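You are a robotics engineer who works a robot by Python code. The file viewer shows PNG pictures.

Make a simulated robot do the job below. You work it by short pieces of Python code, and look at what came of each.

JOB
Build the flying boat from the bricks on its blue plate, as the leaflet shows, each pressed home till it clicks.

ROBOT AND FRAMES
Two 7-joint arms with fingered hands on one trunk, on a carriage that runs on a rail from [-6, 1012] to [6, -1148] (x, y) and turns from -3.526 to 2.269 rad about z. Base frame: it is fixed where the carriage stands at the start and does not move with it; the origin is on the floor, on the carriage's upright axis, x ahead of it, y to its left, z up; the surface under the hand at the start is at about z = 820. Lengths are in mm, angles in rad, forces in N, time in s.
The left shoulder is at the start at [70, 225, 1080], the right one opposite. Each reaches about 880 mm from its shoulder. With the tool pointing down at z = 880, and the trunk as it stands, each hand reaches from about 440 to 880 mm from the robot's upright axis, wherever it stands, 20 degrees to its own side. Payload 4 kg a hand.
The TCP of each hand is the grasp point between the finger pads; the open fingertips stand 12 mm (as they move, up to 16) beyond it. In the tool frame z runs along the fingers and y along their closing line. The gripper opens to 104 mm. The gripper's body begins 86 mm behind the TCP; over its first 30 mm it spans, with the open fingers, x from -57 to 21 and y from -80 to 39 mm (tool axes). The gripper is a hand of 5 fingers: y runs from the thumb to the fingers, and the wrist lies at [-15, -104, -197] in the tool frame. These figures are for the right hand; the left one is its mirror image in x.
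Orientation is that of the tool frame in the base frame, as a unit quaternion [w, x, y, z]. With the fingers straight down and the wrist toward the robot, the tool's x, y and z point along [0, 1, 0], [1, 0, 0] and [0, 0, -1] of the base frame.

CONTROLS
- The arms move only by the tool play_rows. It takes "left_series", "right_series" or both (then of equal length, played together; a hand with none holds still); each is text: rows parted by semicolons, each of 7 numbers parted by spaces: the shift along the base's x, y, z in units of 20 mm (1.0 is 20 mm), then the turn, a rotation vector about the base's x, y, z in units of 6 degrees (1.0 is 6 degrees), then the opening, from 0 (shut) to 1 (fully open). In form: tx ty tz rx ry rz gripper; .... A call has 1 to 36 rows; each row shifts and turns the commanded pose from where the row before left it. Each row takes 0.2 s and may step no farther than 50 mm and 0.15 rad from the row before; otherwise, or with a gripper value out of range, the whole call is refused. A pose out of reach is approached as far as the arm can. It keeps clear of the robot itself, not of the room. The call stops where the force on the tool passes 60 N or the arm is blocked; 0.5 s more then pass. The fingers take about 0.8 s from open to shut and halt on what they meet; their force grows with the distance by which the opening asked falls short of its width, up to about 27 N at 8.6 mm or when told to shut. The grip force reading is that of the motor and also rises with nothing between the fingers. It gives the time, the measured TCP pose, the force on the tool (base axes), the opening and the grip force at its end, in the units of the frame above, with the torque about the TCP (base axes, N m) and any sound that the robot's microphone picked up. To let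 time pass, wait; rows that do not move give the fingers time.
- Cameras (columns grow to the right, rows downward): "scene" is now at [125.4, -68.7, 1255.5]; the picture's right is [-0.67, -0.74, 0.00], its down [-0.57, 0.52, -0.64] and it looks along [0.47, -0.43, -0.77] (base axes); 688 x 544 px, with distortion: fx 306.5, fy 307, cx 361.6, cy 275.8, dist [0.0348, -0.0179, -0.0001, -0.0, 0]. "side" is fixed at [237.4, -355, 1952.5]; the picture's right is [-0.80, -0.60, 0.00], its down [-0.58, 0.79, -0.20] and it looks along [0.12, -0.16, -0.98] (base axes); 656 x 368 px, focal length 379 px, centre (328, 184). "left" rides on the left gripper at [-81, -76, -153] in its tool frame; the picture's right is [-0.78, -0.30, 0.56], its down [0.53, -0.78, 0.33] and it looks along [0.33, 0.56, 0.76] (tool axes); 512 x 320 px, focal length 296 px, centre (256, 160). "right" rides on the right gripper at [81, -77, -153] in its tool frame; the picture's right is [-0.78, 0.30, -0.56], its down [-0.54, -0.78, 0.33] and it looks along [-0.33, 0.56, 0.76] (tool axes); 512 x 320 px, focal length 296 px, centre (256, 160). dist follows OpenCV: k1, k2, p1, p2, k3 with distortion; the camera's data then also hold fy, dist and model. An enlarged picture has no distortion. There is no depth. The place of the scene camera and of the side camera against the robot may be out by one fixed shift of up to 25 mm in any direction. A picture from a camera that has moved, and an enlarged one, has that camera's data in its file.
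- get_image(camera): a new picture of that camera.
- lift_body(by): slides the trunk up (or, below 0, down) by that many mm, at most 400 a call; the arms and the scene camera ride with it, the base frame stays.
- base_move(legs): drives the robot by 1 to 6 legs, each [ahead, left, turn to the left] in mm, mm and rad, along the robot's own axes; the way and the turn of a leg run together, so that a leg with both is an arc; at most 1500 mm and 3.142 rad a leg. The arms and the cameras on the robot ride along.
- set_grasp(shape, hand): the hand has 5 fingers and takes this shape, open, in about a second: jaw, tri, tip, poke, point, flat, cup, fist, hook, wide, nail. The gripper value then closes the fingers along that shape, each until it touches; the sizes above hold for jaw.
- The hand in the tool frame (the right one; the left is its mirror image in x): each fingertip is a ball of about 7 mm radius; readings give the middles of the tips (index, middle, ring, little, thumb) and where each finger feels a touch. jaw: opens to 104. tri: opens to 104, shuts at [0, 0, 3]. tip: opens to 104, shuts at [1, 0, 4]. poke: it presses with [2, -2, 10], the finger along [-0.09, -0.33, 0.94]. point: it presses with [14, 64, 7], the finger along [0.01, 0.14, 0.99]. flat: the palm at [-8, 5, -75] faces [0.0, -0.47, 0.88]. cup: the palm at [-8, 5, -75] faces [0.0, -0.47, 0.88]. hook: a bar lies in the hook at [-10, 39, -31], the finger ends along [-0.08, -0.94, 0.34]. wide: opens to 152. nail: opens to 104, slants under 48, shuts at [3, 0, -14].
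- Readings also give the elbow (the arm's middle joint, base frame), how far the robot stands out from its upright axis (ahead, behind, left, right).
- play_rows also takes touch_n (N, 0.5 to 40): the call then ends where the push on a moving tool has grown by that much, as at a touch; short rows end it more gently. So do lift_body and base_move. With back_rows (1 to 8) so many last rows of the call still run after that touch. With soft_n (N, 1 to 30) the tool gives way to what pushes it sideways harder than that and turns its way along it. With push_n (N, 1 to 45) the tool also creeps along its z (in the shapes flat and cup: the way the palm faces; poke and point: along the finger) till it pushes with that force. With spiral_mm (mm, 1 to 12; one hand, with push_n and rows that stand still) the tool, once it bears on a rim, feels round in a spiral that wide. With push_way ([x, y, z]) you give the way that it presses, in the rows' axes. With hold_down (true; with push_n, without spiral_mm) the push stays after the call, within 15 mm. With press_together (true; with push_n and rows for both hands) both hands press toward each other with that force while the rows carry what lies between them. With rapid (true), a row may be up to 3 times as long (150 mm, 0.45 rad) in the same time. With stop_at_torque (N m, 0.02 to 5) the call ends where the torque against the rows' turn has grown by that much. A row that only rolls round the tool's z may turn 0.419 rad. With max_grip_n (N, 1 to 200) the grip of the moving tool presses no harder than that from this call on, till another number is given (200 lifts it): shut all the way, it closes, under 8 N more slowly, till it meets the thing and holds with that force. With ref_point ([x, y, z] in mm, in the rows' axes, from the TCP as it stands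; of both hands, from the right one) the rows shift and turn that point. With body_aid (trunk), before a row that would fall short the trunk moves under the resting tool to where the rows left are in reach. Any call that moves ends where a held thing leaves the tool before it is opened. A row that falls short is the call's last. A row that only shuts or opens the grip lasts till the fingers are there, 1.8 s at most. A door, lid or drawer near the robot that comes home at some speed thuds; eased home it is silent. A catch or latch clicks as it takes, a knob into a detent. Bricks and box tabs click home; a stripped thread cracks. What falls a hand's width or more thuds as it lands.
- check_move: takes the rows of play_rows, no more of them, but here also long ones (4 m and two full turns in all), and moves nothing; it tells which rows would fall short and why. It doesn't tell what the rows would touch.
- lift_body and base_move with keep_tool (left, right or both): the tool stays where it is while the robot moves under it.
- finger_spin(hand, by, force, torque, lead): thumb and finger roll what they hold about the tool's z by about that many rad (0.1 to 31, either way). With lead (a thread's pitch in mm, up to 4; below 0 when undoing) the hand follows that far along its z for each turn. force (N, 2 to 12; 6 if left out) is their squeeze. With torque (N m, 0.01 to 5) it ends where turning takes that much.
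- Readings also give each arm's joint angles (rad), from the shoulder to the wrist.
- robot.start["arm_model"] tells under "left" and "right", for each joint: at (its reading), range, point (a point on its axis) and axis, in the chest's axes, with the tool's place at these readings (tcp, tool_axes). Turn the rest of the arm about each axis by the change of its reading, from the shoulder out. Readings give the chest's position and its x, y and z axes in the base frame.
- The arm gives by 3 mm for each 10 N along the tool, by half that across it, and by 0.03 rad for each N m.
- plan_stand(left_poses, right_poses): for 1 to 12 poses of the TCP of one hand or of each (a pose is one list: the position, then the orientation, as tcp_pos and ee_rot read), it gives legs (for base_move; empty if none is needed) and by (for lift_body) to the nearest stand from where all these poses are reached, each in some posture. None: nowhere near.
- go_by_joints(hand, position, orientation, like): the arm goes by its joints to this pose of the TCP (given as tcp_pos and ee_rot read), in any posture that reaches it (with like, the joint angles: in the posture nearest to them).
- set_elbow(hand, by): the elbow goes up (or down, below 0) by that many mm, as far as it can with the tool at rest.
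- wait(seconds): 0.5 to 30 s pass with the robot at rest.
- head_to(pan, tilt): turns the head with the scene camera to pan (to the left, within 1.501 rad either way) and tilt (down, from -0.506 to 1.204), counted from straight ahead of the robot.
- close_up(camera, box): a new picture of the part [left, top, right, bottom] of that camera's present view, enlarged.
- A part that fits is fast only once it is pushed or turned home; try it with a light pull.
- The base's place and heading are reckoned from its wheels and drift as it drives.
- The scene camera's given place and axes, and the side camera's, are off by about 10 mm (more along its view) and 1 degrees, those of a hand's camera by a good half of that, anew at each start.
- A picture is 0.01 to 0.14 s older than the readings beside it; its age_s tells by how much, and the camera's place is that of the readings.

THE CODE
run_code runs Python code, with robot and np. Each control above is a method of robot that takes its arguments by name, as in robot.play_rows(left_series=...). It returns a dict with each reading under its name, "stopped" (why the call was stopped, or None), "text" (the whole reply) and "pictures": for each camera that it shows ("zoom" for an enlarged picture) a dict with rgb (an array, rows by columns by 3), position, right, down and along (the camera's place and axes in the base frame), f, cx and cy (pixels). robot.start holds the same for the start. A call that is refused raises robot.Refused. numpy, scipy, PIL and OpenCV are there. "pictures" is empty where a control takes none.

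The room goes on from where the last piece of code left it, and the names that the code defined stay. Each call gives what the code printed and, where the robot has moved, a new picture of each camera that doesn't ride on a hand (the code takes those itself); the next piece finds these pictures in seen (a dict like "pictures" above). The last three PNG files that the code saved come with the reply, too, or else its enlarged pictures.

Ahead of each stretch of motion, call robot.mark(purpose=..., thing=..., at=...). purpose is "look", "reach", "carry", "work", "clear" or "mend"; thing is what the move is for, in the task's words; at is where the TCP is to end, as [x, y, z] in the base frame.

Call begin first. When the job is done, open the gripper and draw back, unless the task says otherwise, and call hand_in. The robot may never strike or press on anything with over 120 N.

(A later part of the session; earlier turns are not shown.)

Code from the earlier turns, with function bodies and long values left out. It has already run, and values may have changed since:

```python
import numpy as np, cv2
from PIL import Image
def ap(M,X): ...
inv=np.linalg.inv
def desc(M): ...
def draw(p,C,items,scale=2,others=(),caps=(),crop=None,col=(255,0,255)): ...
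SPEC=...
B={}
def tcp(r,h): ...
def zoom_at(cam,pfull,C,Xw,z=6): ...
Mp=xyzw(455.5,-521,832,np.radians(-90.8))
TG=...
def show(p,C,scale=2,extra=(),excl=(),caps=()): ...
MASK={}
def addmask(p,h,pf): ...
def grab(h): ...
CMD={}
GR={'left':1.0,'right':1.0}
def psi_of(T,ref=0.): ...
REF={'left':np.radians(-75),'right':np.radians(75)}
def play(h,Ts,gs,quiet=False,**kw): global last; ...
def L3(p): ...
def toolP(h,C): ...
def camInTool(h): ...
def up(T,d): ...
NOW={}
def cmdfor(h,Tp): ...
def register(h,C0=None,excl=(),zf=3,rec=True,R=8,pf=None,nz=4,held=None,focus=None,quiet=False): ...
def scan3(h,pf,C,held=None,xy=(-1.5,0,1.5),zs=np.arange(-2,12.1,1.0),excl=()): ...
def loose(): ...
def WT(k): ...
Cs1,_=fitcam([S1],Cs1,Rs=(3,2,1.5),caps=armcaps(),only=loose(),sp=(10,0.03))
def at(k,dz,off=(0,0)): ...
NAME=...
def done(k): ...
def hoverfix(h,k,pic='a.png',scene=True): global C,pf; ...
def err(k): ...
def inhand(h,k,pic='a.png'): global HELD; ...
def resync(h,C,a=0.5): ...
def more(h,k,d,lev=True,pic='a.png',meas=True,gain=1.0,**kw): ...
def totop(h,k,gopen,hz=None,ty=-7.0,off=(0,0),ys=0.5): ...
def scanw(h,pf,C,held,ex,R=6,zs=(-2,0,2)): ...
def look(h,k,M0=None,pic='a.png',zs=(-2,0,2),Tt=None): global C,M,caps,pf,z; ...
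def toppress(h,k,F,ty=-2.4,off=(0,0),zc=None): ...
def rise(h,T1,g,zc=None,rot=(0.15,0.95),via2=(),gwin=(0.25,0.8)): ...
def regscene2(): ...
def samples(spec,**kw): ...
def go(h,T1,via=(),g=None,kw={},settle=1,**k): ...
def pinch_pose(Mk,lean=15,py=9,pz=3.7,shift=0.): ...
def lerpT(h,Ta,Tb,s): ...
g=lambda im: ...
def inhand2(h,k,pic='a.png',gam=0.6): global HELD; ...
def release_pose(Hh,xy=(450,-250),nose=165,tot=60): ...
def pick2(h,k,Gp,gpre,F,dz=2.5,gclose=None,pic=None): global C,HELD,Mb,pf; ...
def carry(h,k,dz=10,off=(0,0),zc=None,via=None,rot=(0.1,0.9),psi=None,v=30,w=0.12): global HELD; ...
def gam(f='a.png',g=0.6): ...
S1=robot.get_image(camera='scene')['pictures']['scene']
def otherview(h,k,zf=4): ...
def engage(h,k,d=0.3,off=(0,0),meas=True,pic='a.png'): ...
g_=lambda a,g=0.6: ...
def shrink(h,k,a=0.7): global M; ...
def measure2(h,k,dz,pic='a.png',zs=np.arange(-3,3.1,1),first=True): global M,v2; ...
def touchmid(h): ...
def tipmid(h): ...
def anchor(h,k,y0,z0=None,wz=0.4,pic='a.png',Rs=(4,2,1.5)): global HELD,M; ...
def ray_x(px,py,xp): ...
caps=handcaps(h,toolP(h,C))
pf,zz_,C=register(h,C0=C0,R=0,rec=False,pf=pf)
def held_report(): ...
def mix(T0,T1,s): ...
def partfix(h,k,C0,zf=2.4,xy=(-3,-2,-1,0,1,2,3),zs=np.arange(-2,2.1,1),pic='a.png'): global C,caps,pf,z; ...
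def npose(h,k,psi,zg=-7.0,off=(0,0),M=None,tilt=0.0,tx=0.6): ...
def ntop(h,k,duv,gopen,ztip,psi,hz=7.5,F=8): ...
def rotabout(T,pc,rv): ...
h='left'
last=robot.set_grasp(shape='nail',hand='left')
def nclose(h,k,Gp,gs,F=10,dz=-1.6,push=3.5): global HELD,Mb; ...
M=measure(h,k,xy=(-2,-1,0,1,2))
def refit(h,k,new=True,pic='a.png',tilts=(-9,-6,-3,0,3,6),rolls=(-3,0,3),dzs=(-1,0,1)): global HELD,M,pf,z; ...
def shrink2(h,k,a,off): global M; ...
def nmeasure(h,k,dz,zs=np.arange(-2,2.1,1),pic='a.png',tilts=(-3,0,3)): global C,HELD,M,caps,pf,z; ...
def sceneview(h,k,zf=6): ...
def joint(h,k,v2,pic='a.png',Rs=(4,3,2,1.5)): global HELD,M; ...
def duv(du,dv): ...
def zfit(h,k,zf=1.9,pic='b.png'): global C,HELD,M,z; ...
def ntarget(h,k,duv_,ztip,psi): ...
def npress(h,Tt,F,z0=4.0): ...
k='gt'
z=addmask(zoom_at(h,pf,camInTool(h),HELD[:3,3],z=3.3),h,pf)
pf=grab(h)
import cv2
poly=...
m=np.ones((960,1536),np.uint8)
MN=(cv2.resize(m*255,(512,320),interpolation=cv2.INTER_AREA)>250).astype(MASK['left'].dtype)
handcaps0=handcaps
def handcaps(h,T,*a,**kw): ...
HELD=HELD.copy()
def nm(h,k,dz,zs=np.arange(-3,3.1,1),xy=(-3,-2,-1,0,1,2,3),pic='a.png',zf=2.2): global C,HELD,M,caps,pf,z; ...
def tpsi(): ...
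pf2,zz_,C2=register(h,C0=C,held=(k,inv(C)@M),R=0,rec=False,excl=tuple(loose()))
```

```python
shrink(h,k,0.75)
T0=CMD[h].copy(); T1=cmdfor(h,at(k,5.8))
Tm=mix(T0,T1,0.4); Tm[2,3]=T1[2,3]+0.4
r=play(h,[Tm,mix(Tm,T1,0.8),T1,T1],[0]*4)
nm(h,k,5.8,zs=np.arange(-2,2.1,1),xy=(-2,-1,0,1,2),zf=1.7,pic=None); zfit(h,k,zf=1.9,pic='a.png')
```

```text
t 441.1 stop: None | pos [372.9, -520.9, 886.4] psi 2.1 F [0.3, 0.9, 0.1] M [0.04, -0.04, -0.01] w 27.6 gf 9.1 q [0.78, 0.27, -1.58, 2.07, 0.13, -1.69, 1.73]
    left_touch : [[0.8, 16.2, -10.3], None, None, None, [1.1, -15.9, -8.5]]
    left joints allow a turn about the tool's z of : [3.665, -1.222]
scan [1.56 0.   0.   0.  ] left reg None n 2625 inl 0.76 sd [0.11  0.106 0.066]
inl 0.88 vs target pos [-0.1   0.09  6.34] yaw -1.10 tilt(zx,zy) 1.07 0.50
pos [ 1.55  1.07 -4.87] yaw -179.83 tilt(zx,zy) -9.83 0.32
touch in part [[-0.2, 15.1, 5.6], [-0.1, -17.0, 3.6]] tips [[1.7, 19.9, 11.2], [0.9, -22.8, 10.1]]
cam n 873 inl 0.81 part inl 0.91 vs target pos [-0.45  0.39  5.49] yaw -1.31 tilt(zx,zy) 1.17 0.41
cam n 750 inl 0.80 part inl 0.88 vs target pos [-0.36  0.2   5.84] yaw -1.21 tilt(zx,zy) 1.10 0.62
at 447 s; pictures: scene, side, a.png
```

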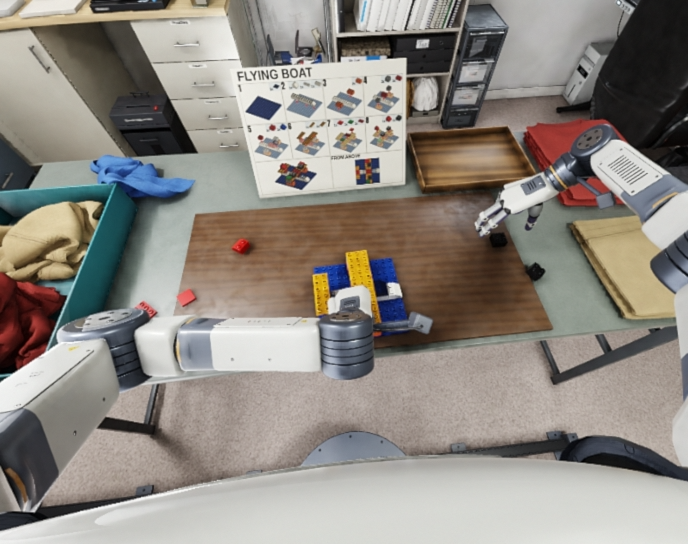

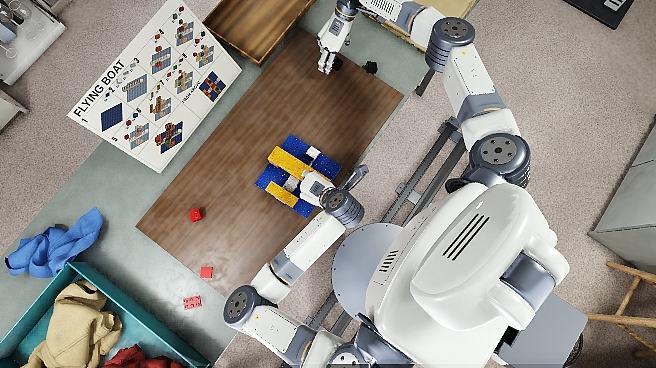

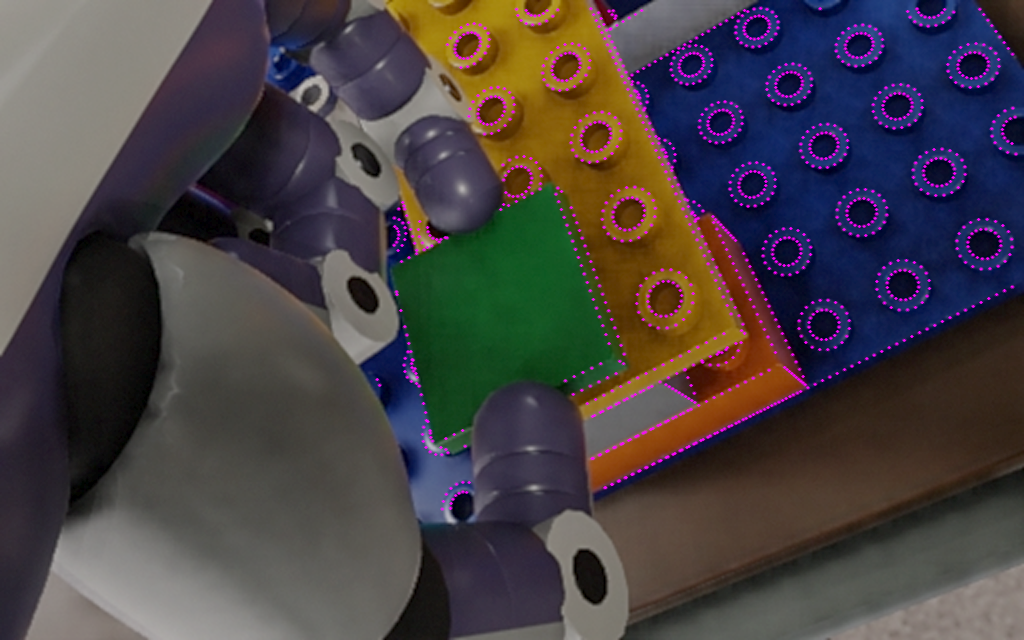

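```python
M[:2,3]=WT(k)[:2,3]+0.2*(M[:2,3]-WT(k)[:2,3]); M[2,3]+=0.5; shrink(h,k,0.85)
robot.mark(purpose='work',thing=NAME[k],at=L3((Mp@at(k,0))[:3,3]))
r=play(h,[cmdfor(h,at(k,x)) for x in (5.6,4.9,3.8,2.4,1.0,0.4,0.4)],[0]*7)
nm(h,k,3.2,zs=np.arange(-2,2.1,1),xy=(-2,-1,0,1,2),zf=1.7,pic=None); zfit(h,k,zf=2.3,pic='a.png')
```

```text
t 448.5 stop: None | pos [373.5, -521.5, 880.4] psi 2.9 F [0.9, 0.5, 2.8] M [-0.02, -0.01, 0.0] w 28.0 gf 9.2 q [0.77, 0.27, -1.59, 2.06, 0.09, -1.68, 1.75]
    left_touch : [[0.5, 16.0, -9.3], None, None, None, [2.0, -16.3, -8.5]]
    left joints allow a turn about the tool's z of : [3.665, -0.524]
scan [ 1.54  0.    1.   -1.  ] left reg None n 2600 inl 0.76 sd [0.108 0.104 0.067]
inl 0.86 vs target pos [0.78 0.74 3.  ] yaw 0.82 tilt(zx,zy) 1.12 0.85
pos [ 1.11  0.75 -5.63] yaw 179.25 tilt(zx,zy) -10.52 1.56
touch in part [[0.1, 15.1, 4.1], [-1.6, -17.1, 2.2]] tips [[1.2, 20.4, 9.2], [-0.1, -21.8, 8.5]]
cam n 875 inl 0.79 part inl 0.90 vs target pos [0.5  0.94 2.32] yaw 0.70 tilt(zx,zy) 1.46 0.81
cam n 629 inl 0.79 part inl 0.89 vs target pos [0.65 0.67 2.82] yaw 0.67 tilt(zx,zy) 1.03 0.35
at 454 s; pictures: scene, side, a.png
```

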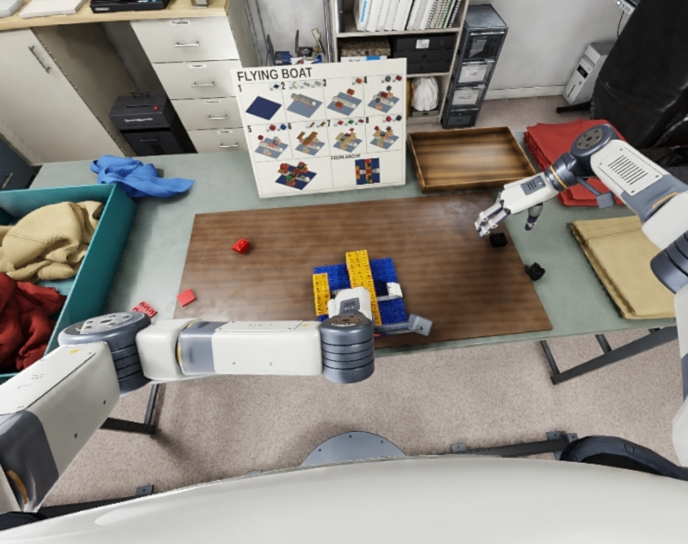

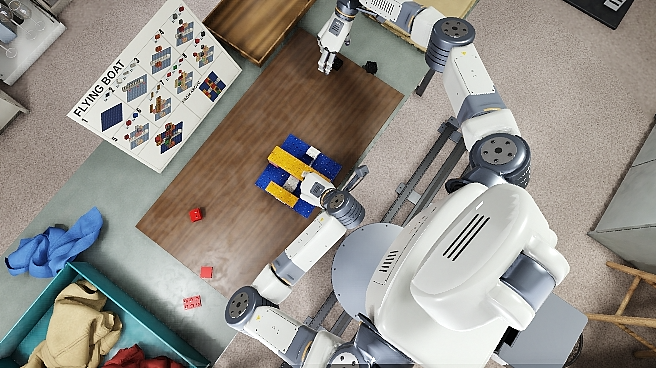

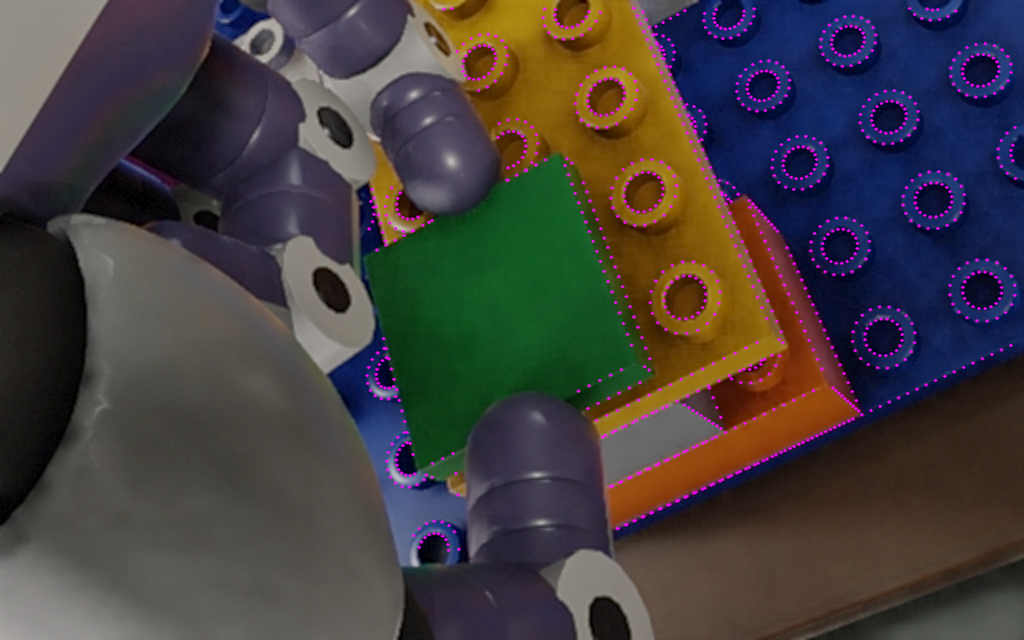

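```python
T0=CMD[h].copy(); Ta=up(T0,1.2); Tb=rotabout(Ta,ap(Ta,HELD[:3,3]),np.radians([0,0,-0.4])); Tb[:3,3]+=duv(-0.85,-0.25)
r=play(h,[Ta,Tb,Tb,up(Tb,-1.5),up(Tb,-3.0),up(Tb,-3.0)],[0]*6)
nm(h,k,3.2,zs=np.arange(-2,2.1,1),xy=(-2,-1,0,1,2),zf=1.7,pic=None); zfit(h,k,zf=2.6,pic='a.png')
```

```text
t 457.4 stop: None | pos [373.6, -521.2, 881.6] psi 2.5 F [-0.9, 0.8, 4.2] M [-0.01, 0.02, 0.01] w 27.9 gf 9.3 q [0.77, 0.28, -1.59, 2.06, 0.09, -1.66, 1.74]
    left_touch : [[0.8, 15.2, -9.7], None, None, None, [0.8, -16.1, -9.1]]
    left joints allow a turn about the tool's z of : [3.665, -0.524]
scan [1.55 0.   1.   0.  ] left reg None n 3465 inl 0.75 sd [0.093 0.101 0.055]
inl 0.90 vs target pos [-0.15  0.68  2.57] yaw 0.26 tilt(zx,zy) 1.40 -1.14
pos [ 1.64  0.26 -5.81] yaw 179.52 tilt(zx,zy) -11.32 -0.52
touch in part [[0.2, 15.0, 3.8], [0.0, -16.3, 3.5]] tips [[1.9, 20.1, 9.6], [1.2, -21.7, 8.9]]
cam n 851 inl 0.80 part inl 0.86 vs target pos [-0.57  0.73  1.65] yaw 0.21 tilt(zx,zy) 1.79 -0.95
cam n 636 inl 0.77 part inl 0.90 vs target pos [-0.32  0.22  2.46] yaw 0.15 tilt(zx,zy) 1.01 -0.99
at 464 s; pictures: scene, side, a.png
```

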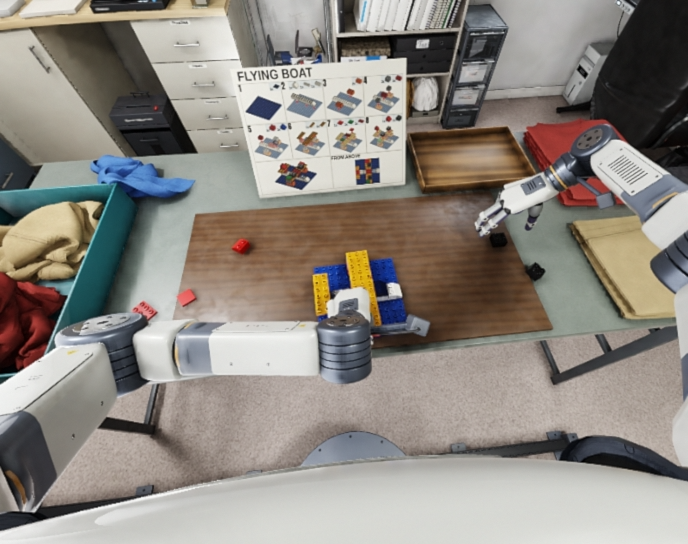

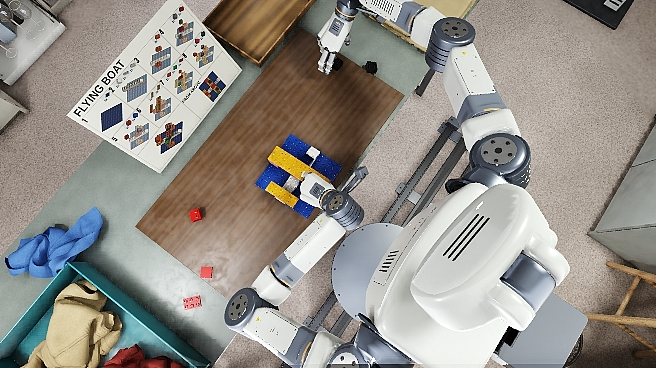

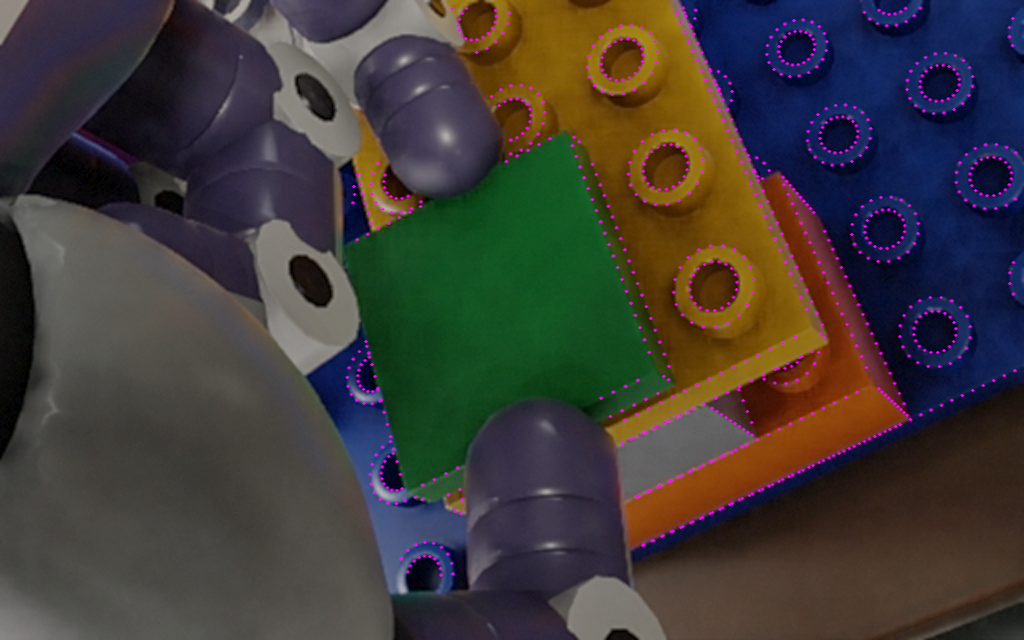

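```python
M0=WT(k).copy(); M0[2,3]+=3.0
Tt=ntop(h,k,(-2,0),0.34,15.2,3,hz=9,F=10)
def tlook(h,k,M0,Tt,zs=(-2,-1,0,1,2),pic='a.png',zf=2.4):
    global pf,C,M,z,caps,HELD
    T=Tt.copy(); T[:3,:3]=(inv(Mp)@tcp(last,h))[:3,:3]; C0=T@camInTool(h); pf=grab(h); ex=tuple(loose())
    C0,b=scanw(h,pf,C0,(k,inv(C0)@M0),ex,zs=zs); print('scan',b,end=' ')
    pf,zz_,C=register(h,C0=C0,held=(k,inv(C0)@M0),R=0,rec=False,pf=pf,excl=ex); caps=handcaps(h,toolP(h,C)); M=M0.copy()
    zfit(h,k,zf=zf,pic=pic); print('tips over part',ap(inv(WT(k))@toolP(h,C),np.array(last[h+'_fingertips'])[[0,4]]).round(1).tolist())
tlook(h,k,M0,up(Tt,9)); print('tool - wanted',toolP(h,C)[:3,3]-Tt[:3,3])
```

```text
t 470.6 stop: None | pos [374.3, -513.4, 892.9] psi 3.0 F [0.4, 0.3, 0.9] M [-0.01, -0.02, 0.0] w 0.2 gf 10.5 q [0.82, 0.19, -1.58, 2.02, 0.19, -1.86, 1.67]
    left_mean force : [0.01, 0.13, -0.08]
    right_mean force : [0.07, -0.29, -0.14]
    left joints allow a turn about the tool's z of : [1.745, -0.175]
[[-8.4, 1.2, -14.1], [-2.1, -6.8, -16.1]]
scan [ 1.43  0.    0.8  -1.  ] left reg None n 3603 inl 0.75 sd [0.094 0.092 0.066]
cam n 780 inl 0.73 part inl 0.97 vs target pos [-0.04 -0.53  3.78] yaw 0.65 tilt(zx,zy) 1.94 0.68
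tips over part [[3.1, 3.6, 23.2], [-3.2, -4.4, 25.2]]
tool - wanted [0.827 0.431 8.23 ]
at 475 s; pictures: scene, side, a.png
```

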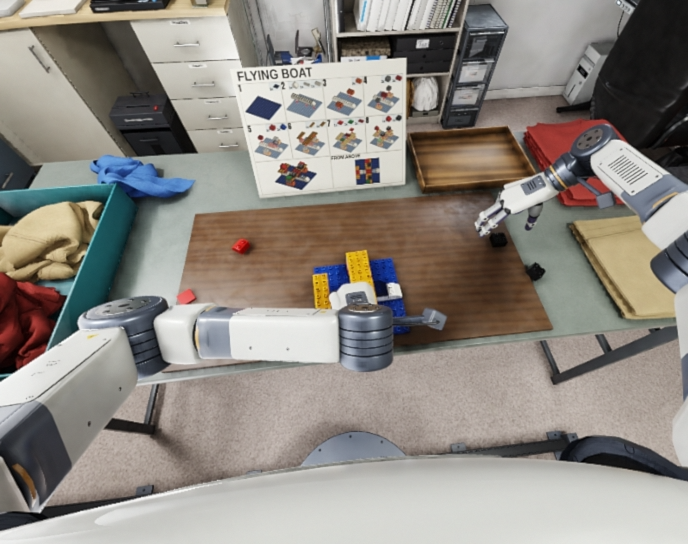

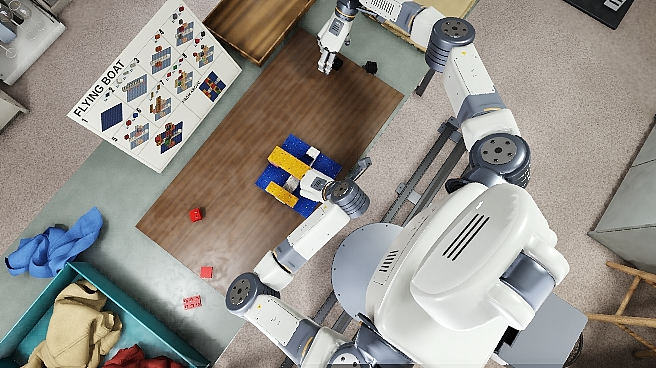

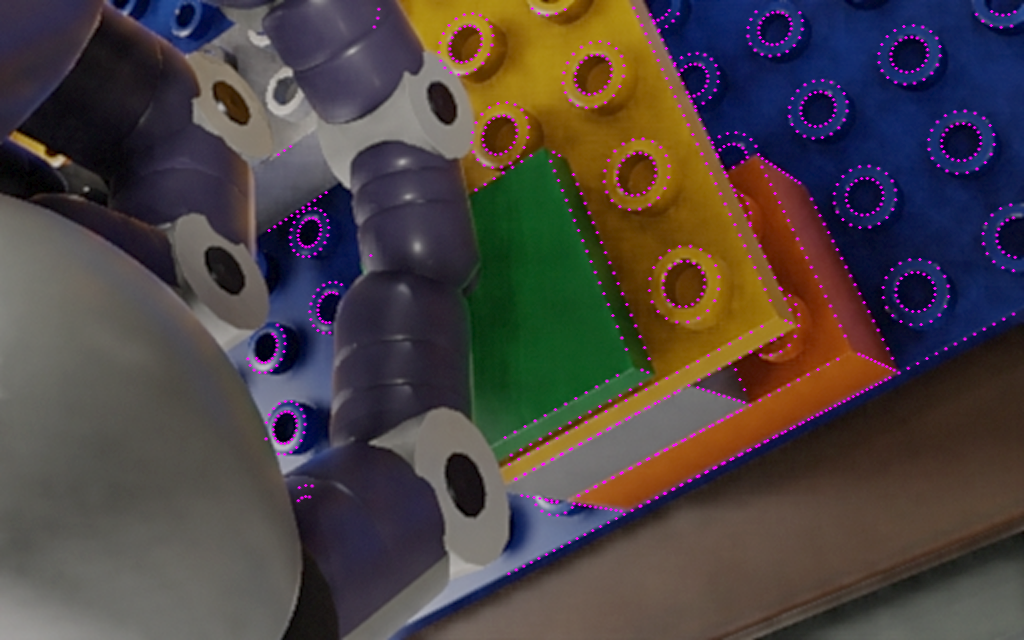

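```python
Tt[:3,3]+=B['pl'][:3,:3]@np.array([-1.8,0.6,0])
r=npress(h,Tt,19,z0=5.5)
tlook(h,k,WT(k),up(Tt,0),zs=(-2,-1,0,1,2,3))
```

```text
t 479.6 stop: None | pos [375.3, -509.8, 879.6] psi 2.7 F [0.3, 2.5, 13.7] M [-0.07, -0.08, 0.02] w 0.2 gf 9.5 q [0.81, 0.21, -1.6, 2.01, 0.16, -1.81, 1.67]
    left_mean force : [-0.45, 2.62, 14.35]
    left_touch : [[-4.5, 1.0, -11.3], None, None, None, None]
    right_mean force : [-0.58, -0.4, 0.15]
    left joints allow a turn about the tool's z of : [1.571, -0.349]
[[-6.4, 1.2, -16.4], [-2.3, -6.9, -17.0]]
scan [ 1.47  0.    0.7  -3.  ] left reg None n 4860 inl 0.76 sd [0.074 0.068 0.051]
cam n 743 inl 0.77 part inl 0.94 vs target pos [-0.38  0.09 -0.49] yaw 0.32 tilt(zx,zy) 0.95 1.03
tips over part [[-1.5, 4.2, 13.9], [-5.6, -3.9, 14.4]]
at 484 s; pictures: scene, side, a.png
```

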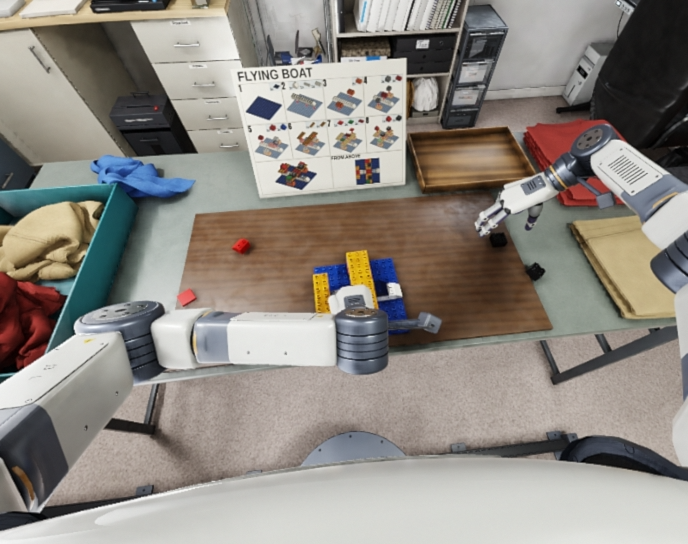

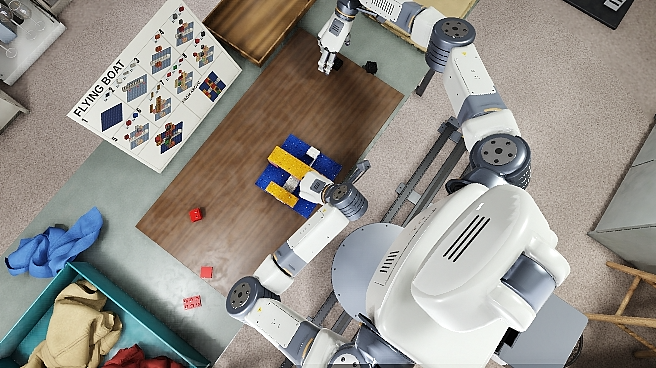

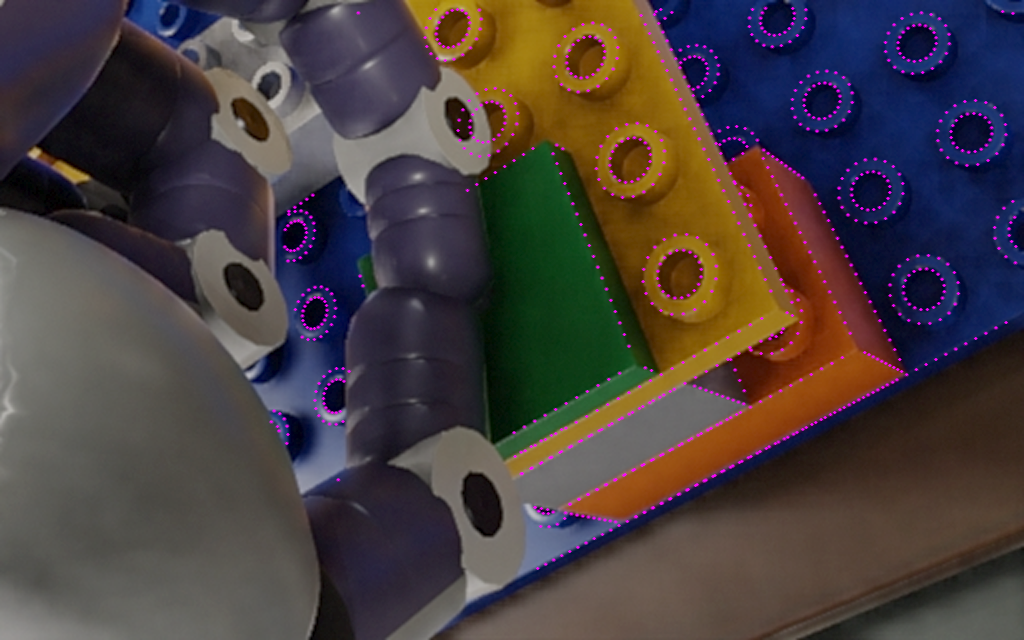

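```python
def push_more(h,d,rel_=0.25):
    T0=CMD[h].copy(); Fm=np.array(last.get(h+'_mean force',last[h+'_force'])); T1=up(T0,-d); T1[:2,3]+=Fm[:2]*rel_
    n=max(2,int(np.ceil(d/1.7))); r=play(h,[mix(T0,T1,s) for s in list(np.arange(1,n+1)/n)+[1,1]],[GR[h]]*(n+2)); print(np.array(r[h+'_fingertips'])[[0,4]].tolist()); return r
r=push_more(h,5)
tlook(h,k,WT(k),toolP(h,C),zs=(-2,-1,0,1))
```

```text
t 487.2 stop: None | pos [375.2, -509.0, 880.5] psi 2.8 F [-0.2, 3.9, 21.5] M [-0.18, -0.08, 0.06] w 0.2 gf 9.6 q [0.8, 0.21, -1.6, 2.01, 0.15, -1.8, 1.67]
    left_mean force : [-0.57, 5.02, 22.9]
    left_touch : [[-4.5, 1.1, -11.3], None, None, None, None]
    right_mean force : [0.71, 0.08, -0.35]
    left joints allow a turn about the tool's z of : [1.571, -0.349]
[[-7.9, 1.6, -17.4], [-2.3, -6.9, -17.0]]
scan [ 1.5 -1.5  0.8 -1. ] left reg None n 4860 inl 0.74 sd [0.074 0.069 0.053]
cam n 748 inl 0.75 part inl 0.92 vs target pos [-0.19 -0.18 -0.05] yaw 0.39 tilt(zx,zy) 1.15 1.22
tips over part [[-1.2, 5.2, 14.2], [-6.8, -3.3, 13.7]]
at 492 s; pictures: scene, side, a.png
```

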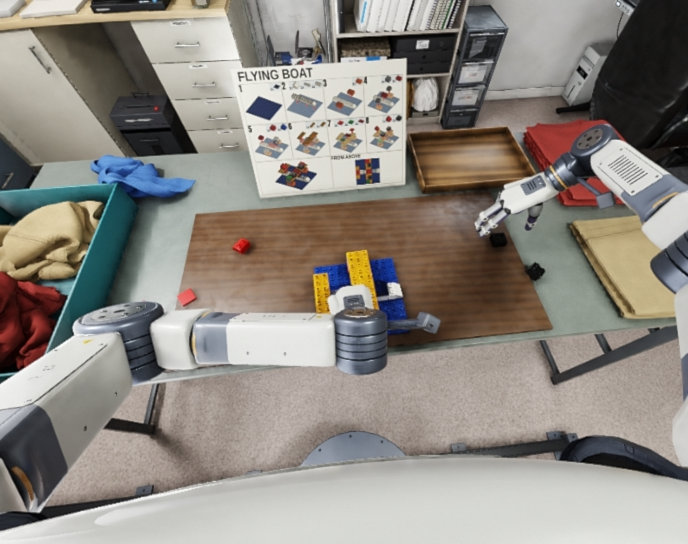

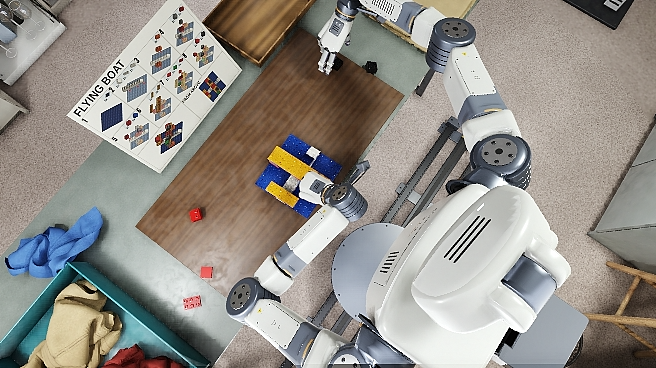

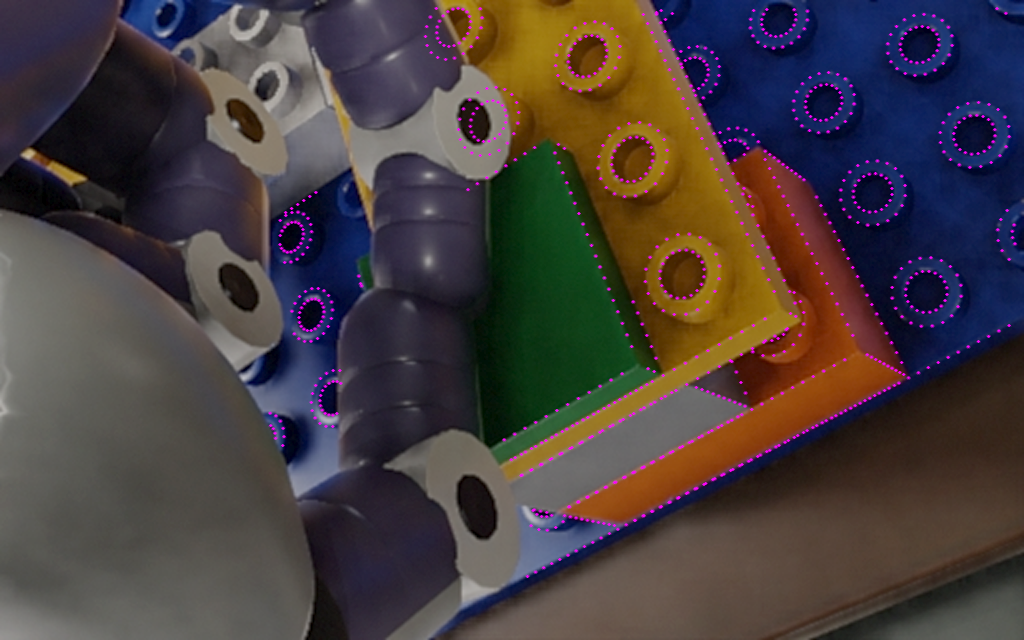

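```python
zz=zoom_at(h,pf,C,ap(WT(k),(6,-15.8,1)),z=6); Image.fromarray(g_(zz['rgb'],0.6)).resize((1280,800),Image.LANCZOS).save('a.png')
Image.fromarray(g_(draw(zz,C,[(SPEC[k],WT(k)),(SPEC['yA'],B['yA'])],caps=caps),0.6)).save('b.png')
rr=robot.get_image(camera='left'); print([a for a in rr if a!='pictures']); print(rr['text'][:600])
print(desc(TG[k]))
```

```text
['stopped', 'text', 'taken']
taken
pos [  0. -80.  51.] yaw 0.00 tilt(zx,zy) 0.00 0.00
at 495 s; pictures: a.png, b.png
```

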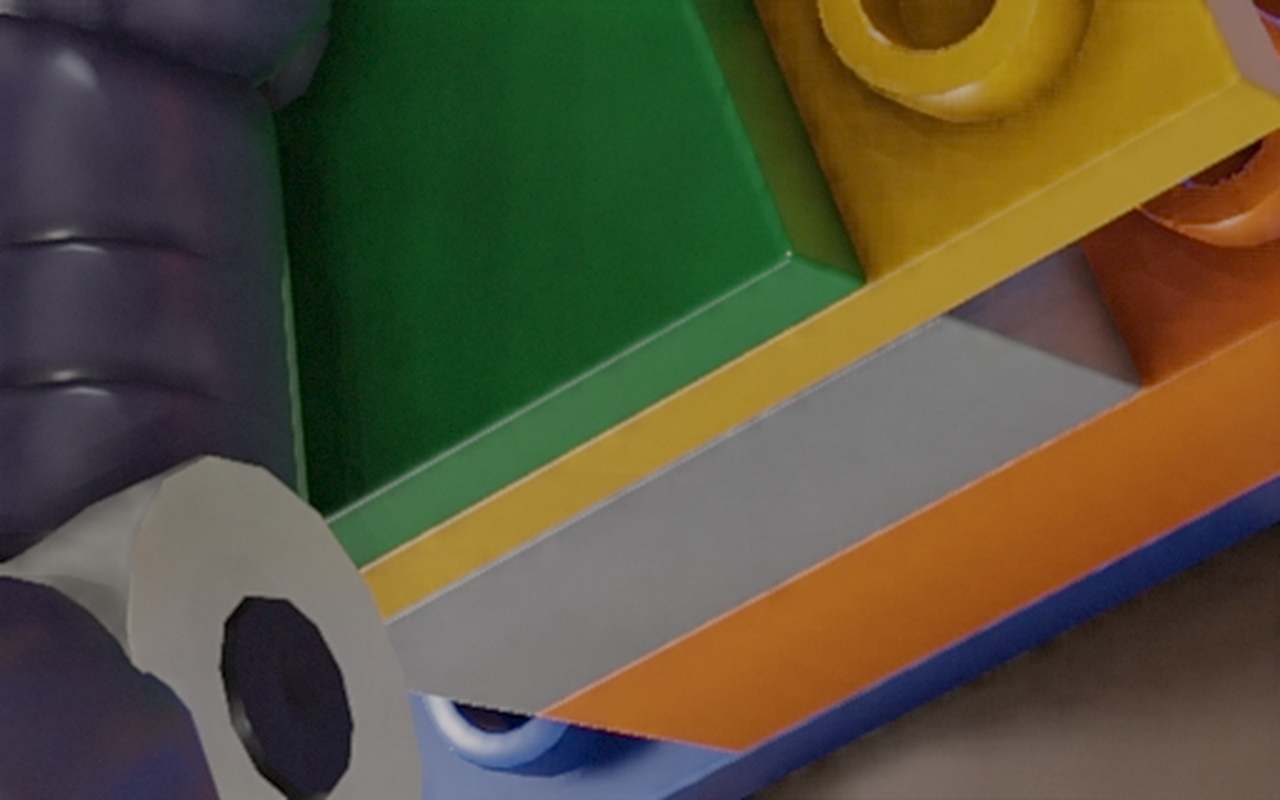

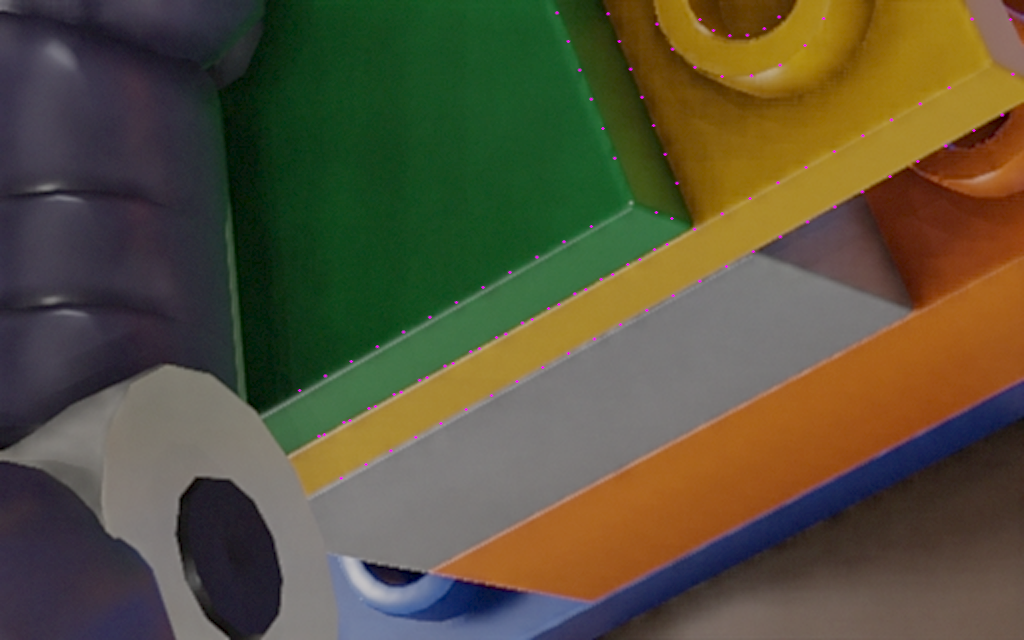

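```python
if not globals().get('_wrapped'):
    _gi,_cu=robot.get_image,robot.close_up
    def _w(f):
        def g(*a,**kw):
            r=f(*a,**kw)
            if 'heard' in r or 'heard' in r['text']: print('HEARD between calls:',r['text'])
            return r
        return g
    try:
        robot.get_image=_w(_gi); robot.close_up=_w(_cu); _wrapped=True
    except Exception as e: print('no wrap',e)
T0=CMD[h].copy(); pc=ap(T0,np.array([-6,0,-8.])); T1=up(rotabout(T0,pc,duv(1.,0)*np.radians(3)),-3.5); T1[1,3]+=1.6; T1[0,3]-=0.5
r=play(h,[mix(T0,T1,s) for s in (0.35,0.7,1,1,1,1)],[0]*6); print(np.array(r[h+'_fingertips'])[[0,4]].tolist()); print([l for l in r['text'].split('\n') if 'heard' in l or 'sound' in l])
tlook(h,k,WT(k),toolP(h,C),zs=(-2,-1,0,1))
```

```text
t 498.5 stop: None | pos [376.1, -511.0, 878.9] psi 3.0 F [-0.5, 3.4, 28.0] M [-0.06, 0.14, 0.03] w 0.2 gf 9.8 q [0.8, 0.21, -1.63, 2.01, 0.09, -1.82, 1.69]
    left_mean force : [-0.67, 2.34, 28.23]
    left_touch : [[-5.2, 0.7, -11.6], None, None, None, [-1.6, -4.9, -12.7]]
    right_mean force : [-0.35, 0.09, 0.12]
    left joints allow a turn about the tool's z of : [1.745, -0.349]
[[-7.9, 1.6, -17.4], [-2.1, -6.5, -18.5]]
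[]
scan [ 1.5  0.   0.7 -1. ] left reg None n 4815 inl 0.73 sd [0.073 0.068 0.054]
cam n 758 inl 0.75 part inl 0.92 vs target pos [-0.42  0.23 -0.68] yaw 0.35 tilt(zx,zy) 1.11 0.78
tips over part [[-1.0, 4.6, 13.8], [-6.9, -3.5, 14.3]]
at 503 s; pictures: scene, side, a.png
```

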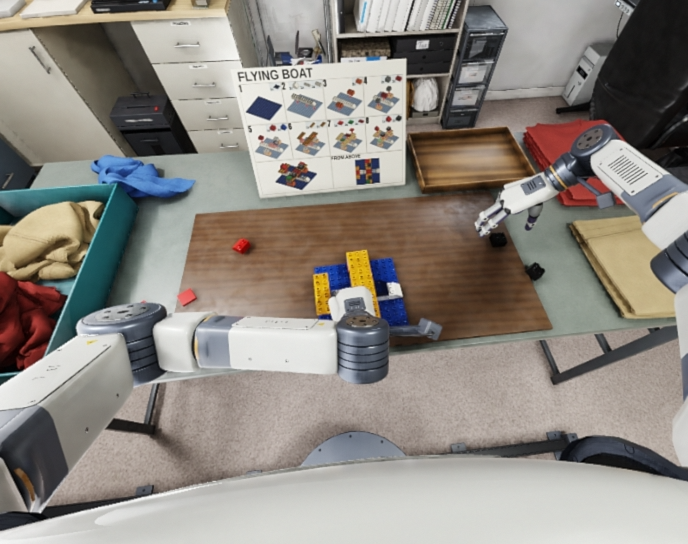

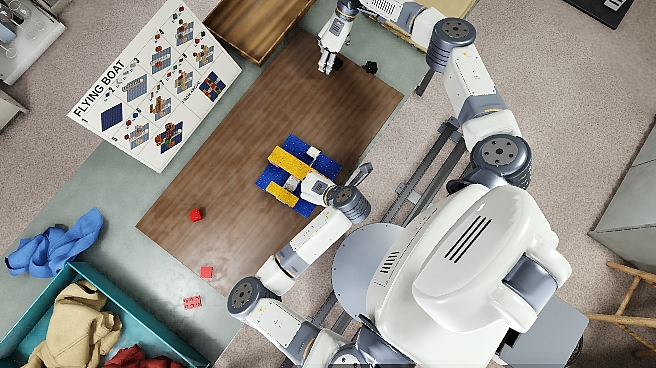

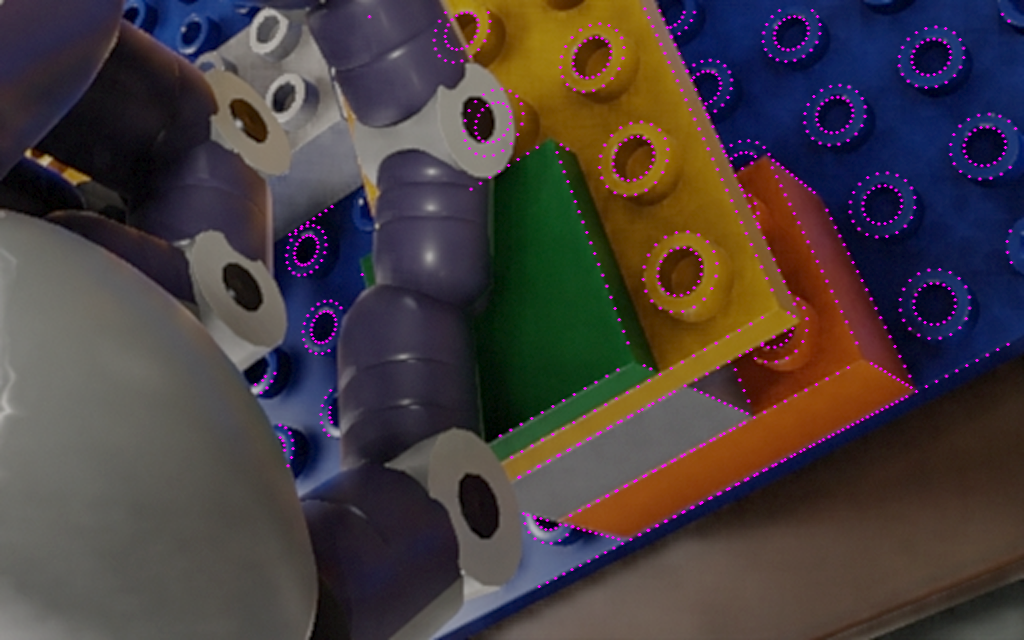

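```python
done('gt'); k='rt'
Gp=npose(h,k,-56,zg=-6.3,tilt=0.0,tx=0.0); T1=up(Mp@Gp,32); print(T1[:3,3],np.degrees(psi_of(T1,REF[h])))
robot.mark(purpose='reach',thing=NAME[k],at=L3((Mp@Gp)[:3,3]))
r=rise(h,T1,0.41,zc=908,via2=[[470,-330,905]])
hoverfix(h,k); print(np.array(last[h+'_fingertips']))
zz=zoom_at('scene',S1,Cs1,B['gt'][:3,3],z=14); Image.fromarray(g_(zz['rgb'],0.8)).resize((1032,816),Image.LANCZOS).save('b.png')
```

```text
[ 495.647 -127.884  857.989] -55.80881466885002
t 507.0 stop: None | pos [496.6, -127.7, 856.2] psi -56.0 F [0.1, 0.4, 0.1] M [0.0, 0.0, 0.0] w 42.1 gf 0.1 q [1.14, 1.2, -1.71, 1.61, 1.98, -0.54, -0.96]
    left joints allow a turn about the tool's z of : [2.618, -0.175]
scene cam [ -28.307 -319.951  629.094] plate pos [ 1.58 -4.73  0.  ] yaw 3.76 tilt(zx,zy)  n 2909 inl 0.85
left reg (0, -2, 1.41, 0.74) n 304 inl 0.92 sd [0.825 0.515 0.463]
vision-cmd [ 1.147  1.415 -1.564] [-0.151  0.144 -0.244] reading-cmd [ 0.953  0.184 -1.789]
brick refit [-0.005 -0.016] -0.08 inl 0.96
tool in brick pos [-1.74  0.12 24.15] yaw 179.84 tilt(zx,zy) 0.20 0.04
[[ -1.2  27.6 -13.2]
 [  7.7  -3.5 -47.4]
 [ 24.7  -7.3 -56.9]
 [ 36.4  -9.6 -62.1]
 [ -0.6 -29.2 -14.9]]
at 513 s; pictures: scene, side, a.png, b.png
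```

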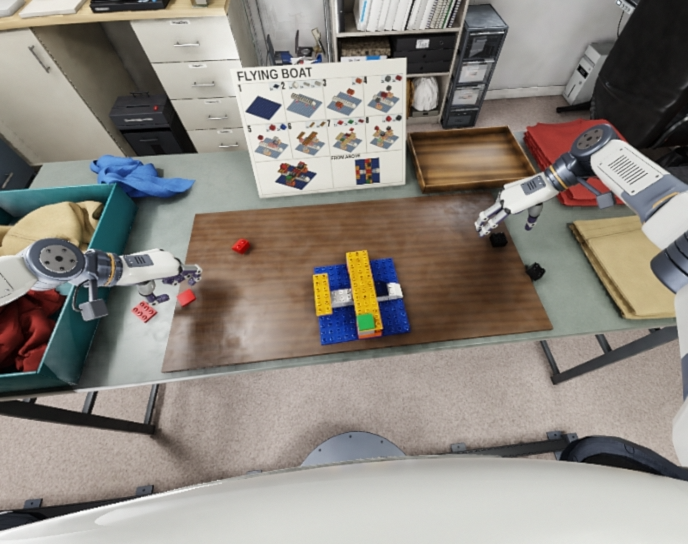

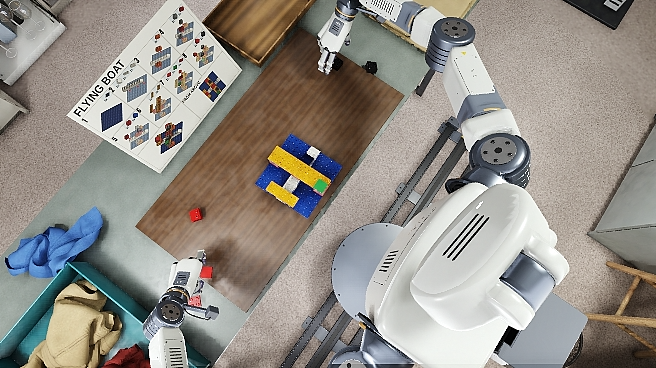

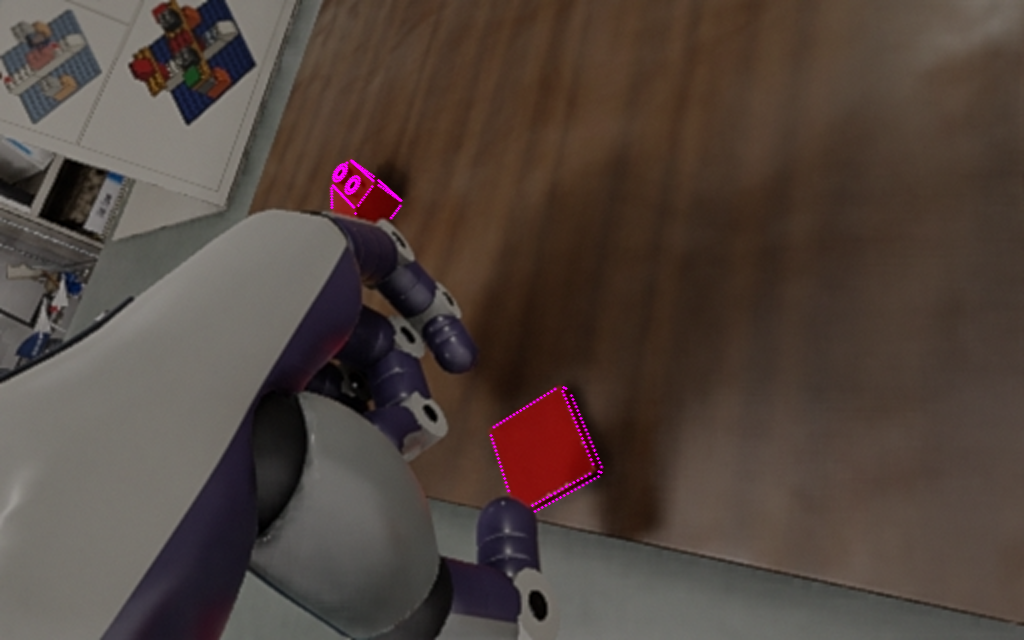

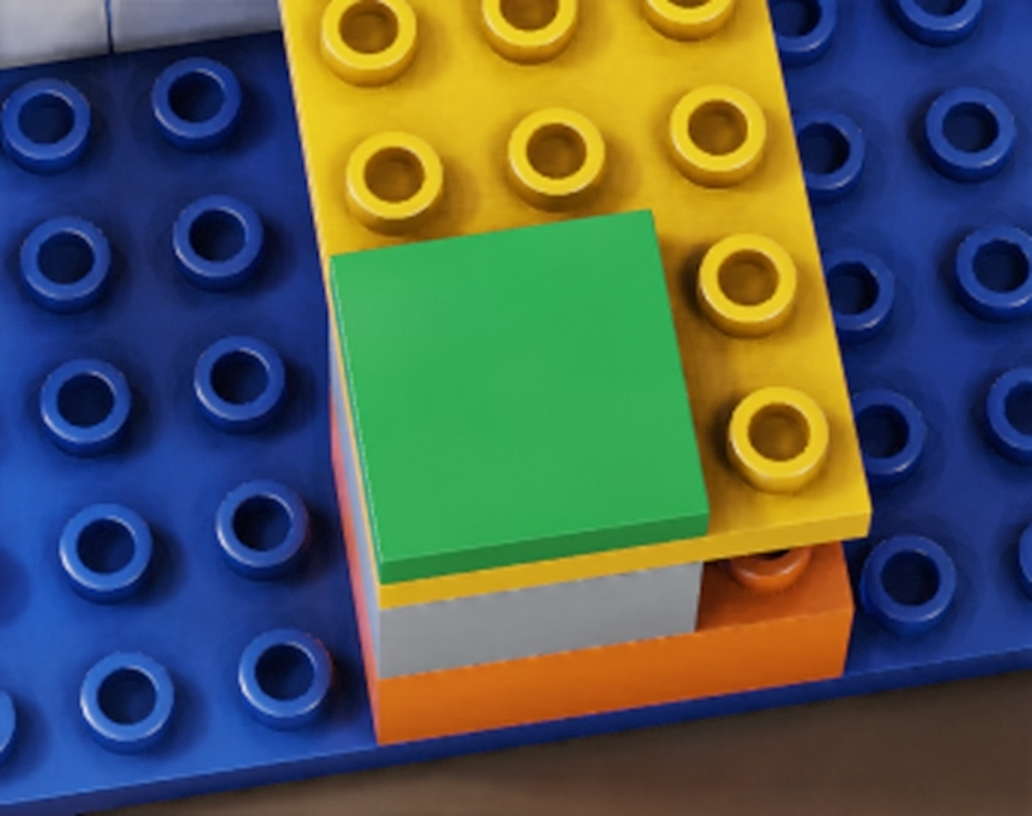

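```python
def backp(p,C,px,py,zw):
    d_=C[:3,:3]@np.array([(px-p['cx'])/p['f'],(py-p['cy'])/p['f'],1]); return C[:3,3]+d_*(zw-C[2,3])/d_[2]
E=[backp(pf,C,px/2,py/2,B[k][2,3]) for px,py in ((440,498),(600,531),(800,576),(1020,626))]
Gp=npose(h,k,-56,zg=-6.3,tilt=0.0,tx=0.0)
print('edge in tool',ap(inv(Gp),np.array(E)).round(1)); print('edge base',ap(Mp,np.array(E)).round(1))
Gq=npose(h,k,34,zg=-6.3,tilt=0.0,tx=0.0); print('edge in tool (psi 34)',ap(inv(Gq),np.array(E)).round(1))
Gq=npose(h,k,-146,zg=-6.3,tilt=0.0,tx=0.0); print('edge in tool (psi -146)',ap(inv(Gq),np.array(E)).round(1))
zz=zoom_at(h,pf,C,B[k][:3,3],z=3); Image.fromarray(g_(zz['rgb'],0.55)).resize((1024,640),Image.LANCZOS).save('a.png')
zz=zoom_at('scene',S1,Cs1,B[k][:3,3],z=8); Image.fromarray(g_(zz['rgb'],0.8)).save('b.png')
```

```text
edge in tool [[ 48.2   5.1  -6.3]
 [ -7.1 -31.6  -6.3]
 [-53.6 -63.5  -6.3]
 [-88.6 -87.7  -6.3]]
edge base [[ 538.4 -105.1  832.3]
 [ 472.  -105.7  832.3]
 [ 415.7 -105.3  832.3]
 [ 373.2 -104.9  832.3]]
edge in tool (psi 34) [[ -5.8  47.5  -6.3]
 [ 30.9  -7.8  -6.3]
 [ 62.8 -54.3  -6.3]
 [ 87.  -89.3  -6.3]]
edge in tool (psi -146) [[  5.8 -48.9  -6.3]
 [-30.9   6.4  -6.3]
 [-62.8  52.9  -6.3]
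 [-87.   87.9  -6.3]]
at 516 s; pictures: a.png, b.png
```

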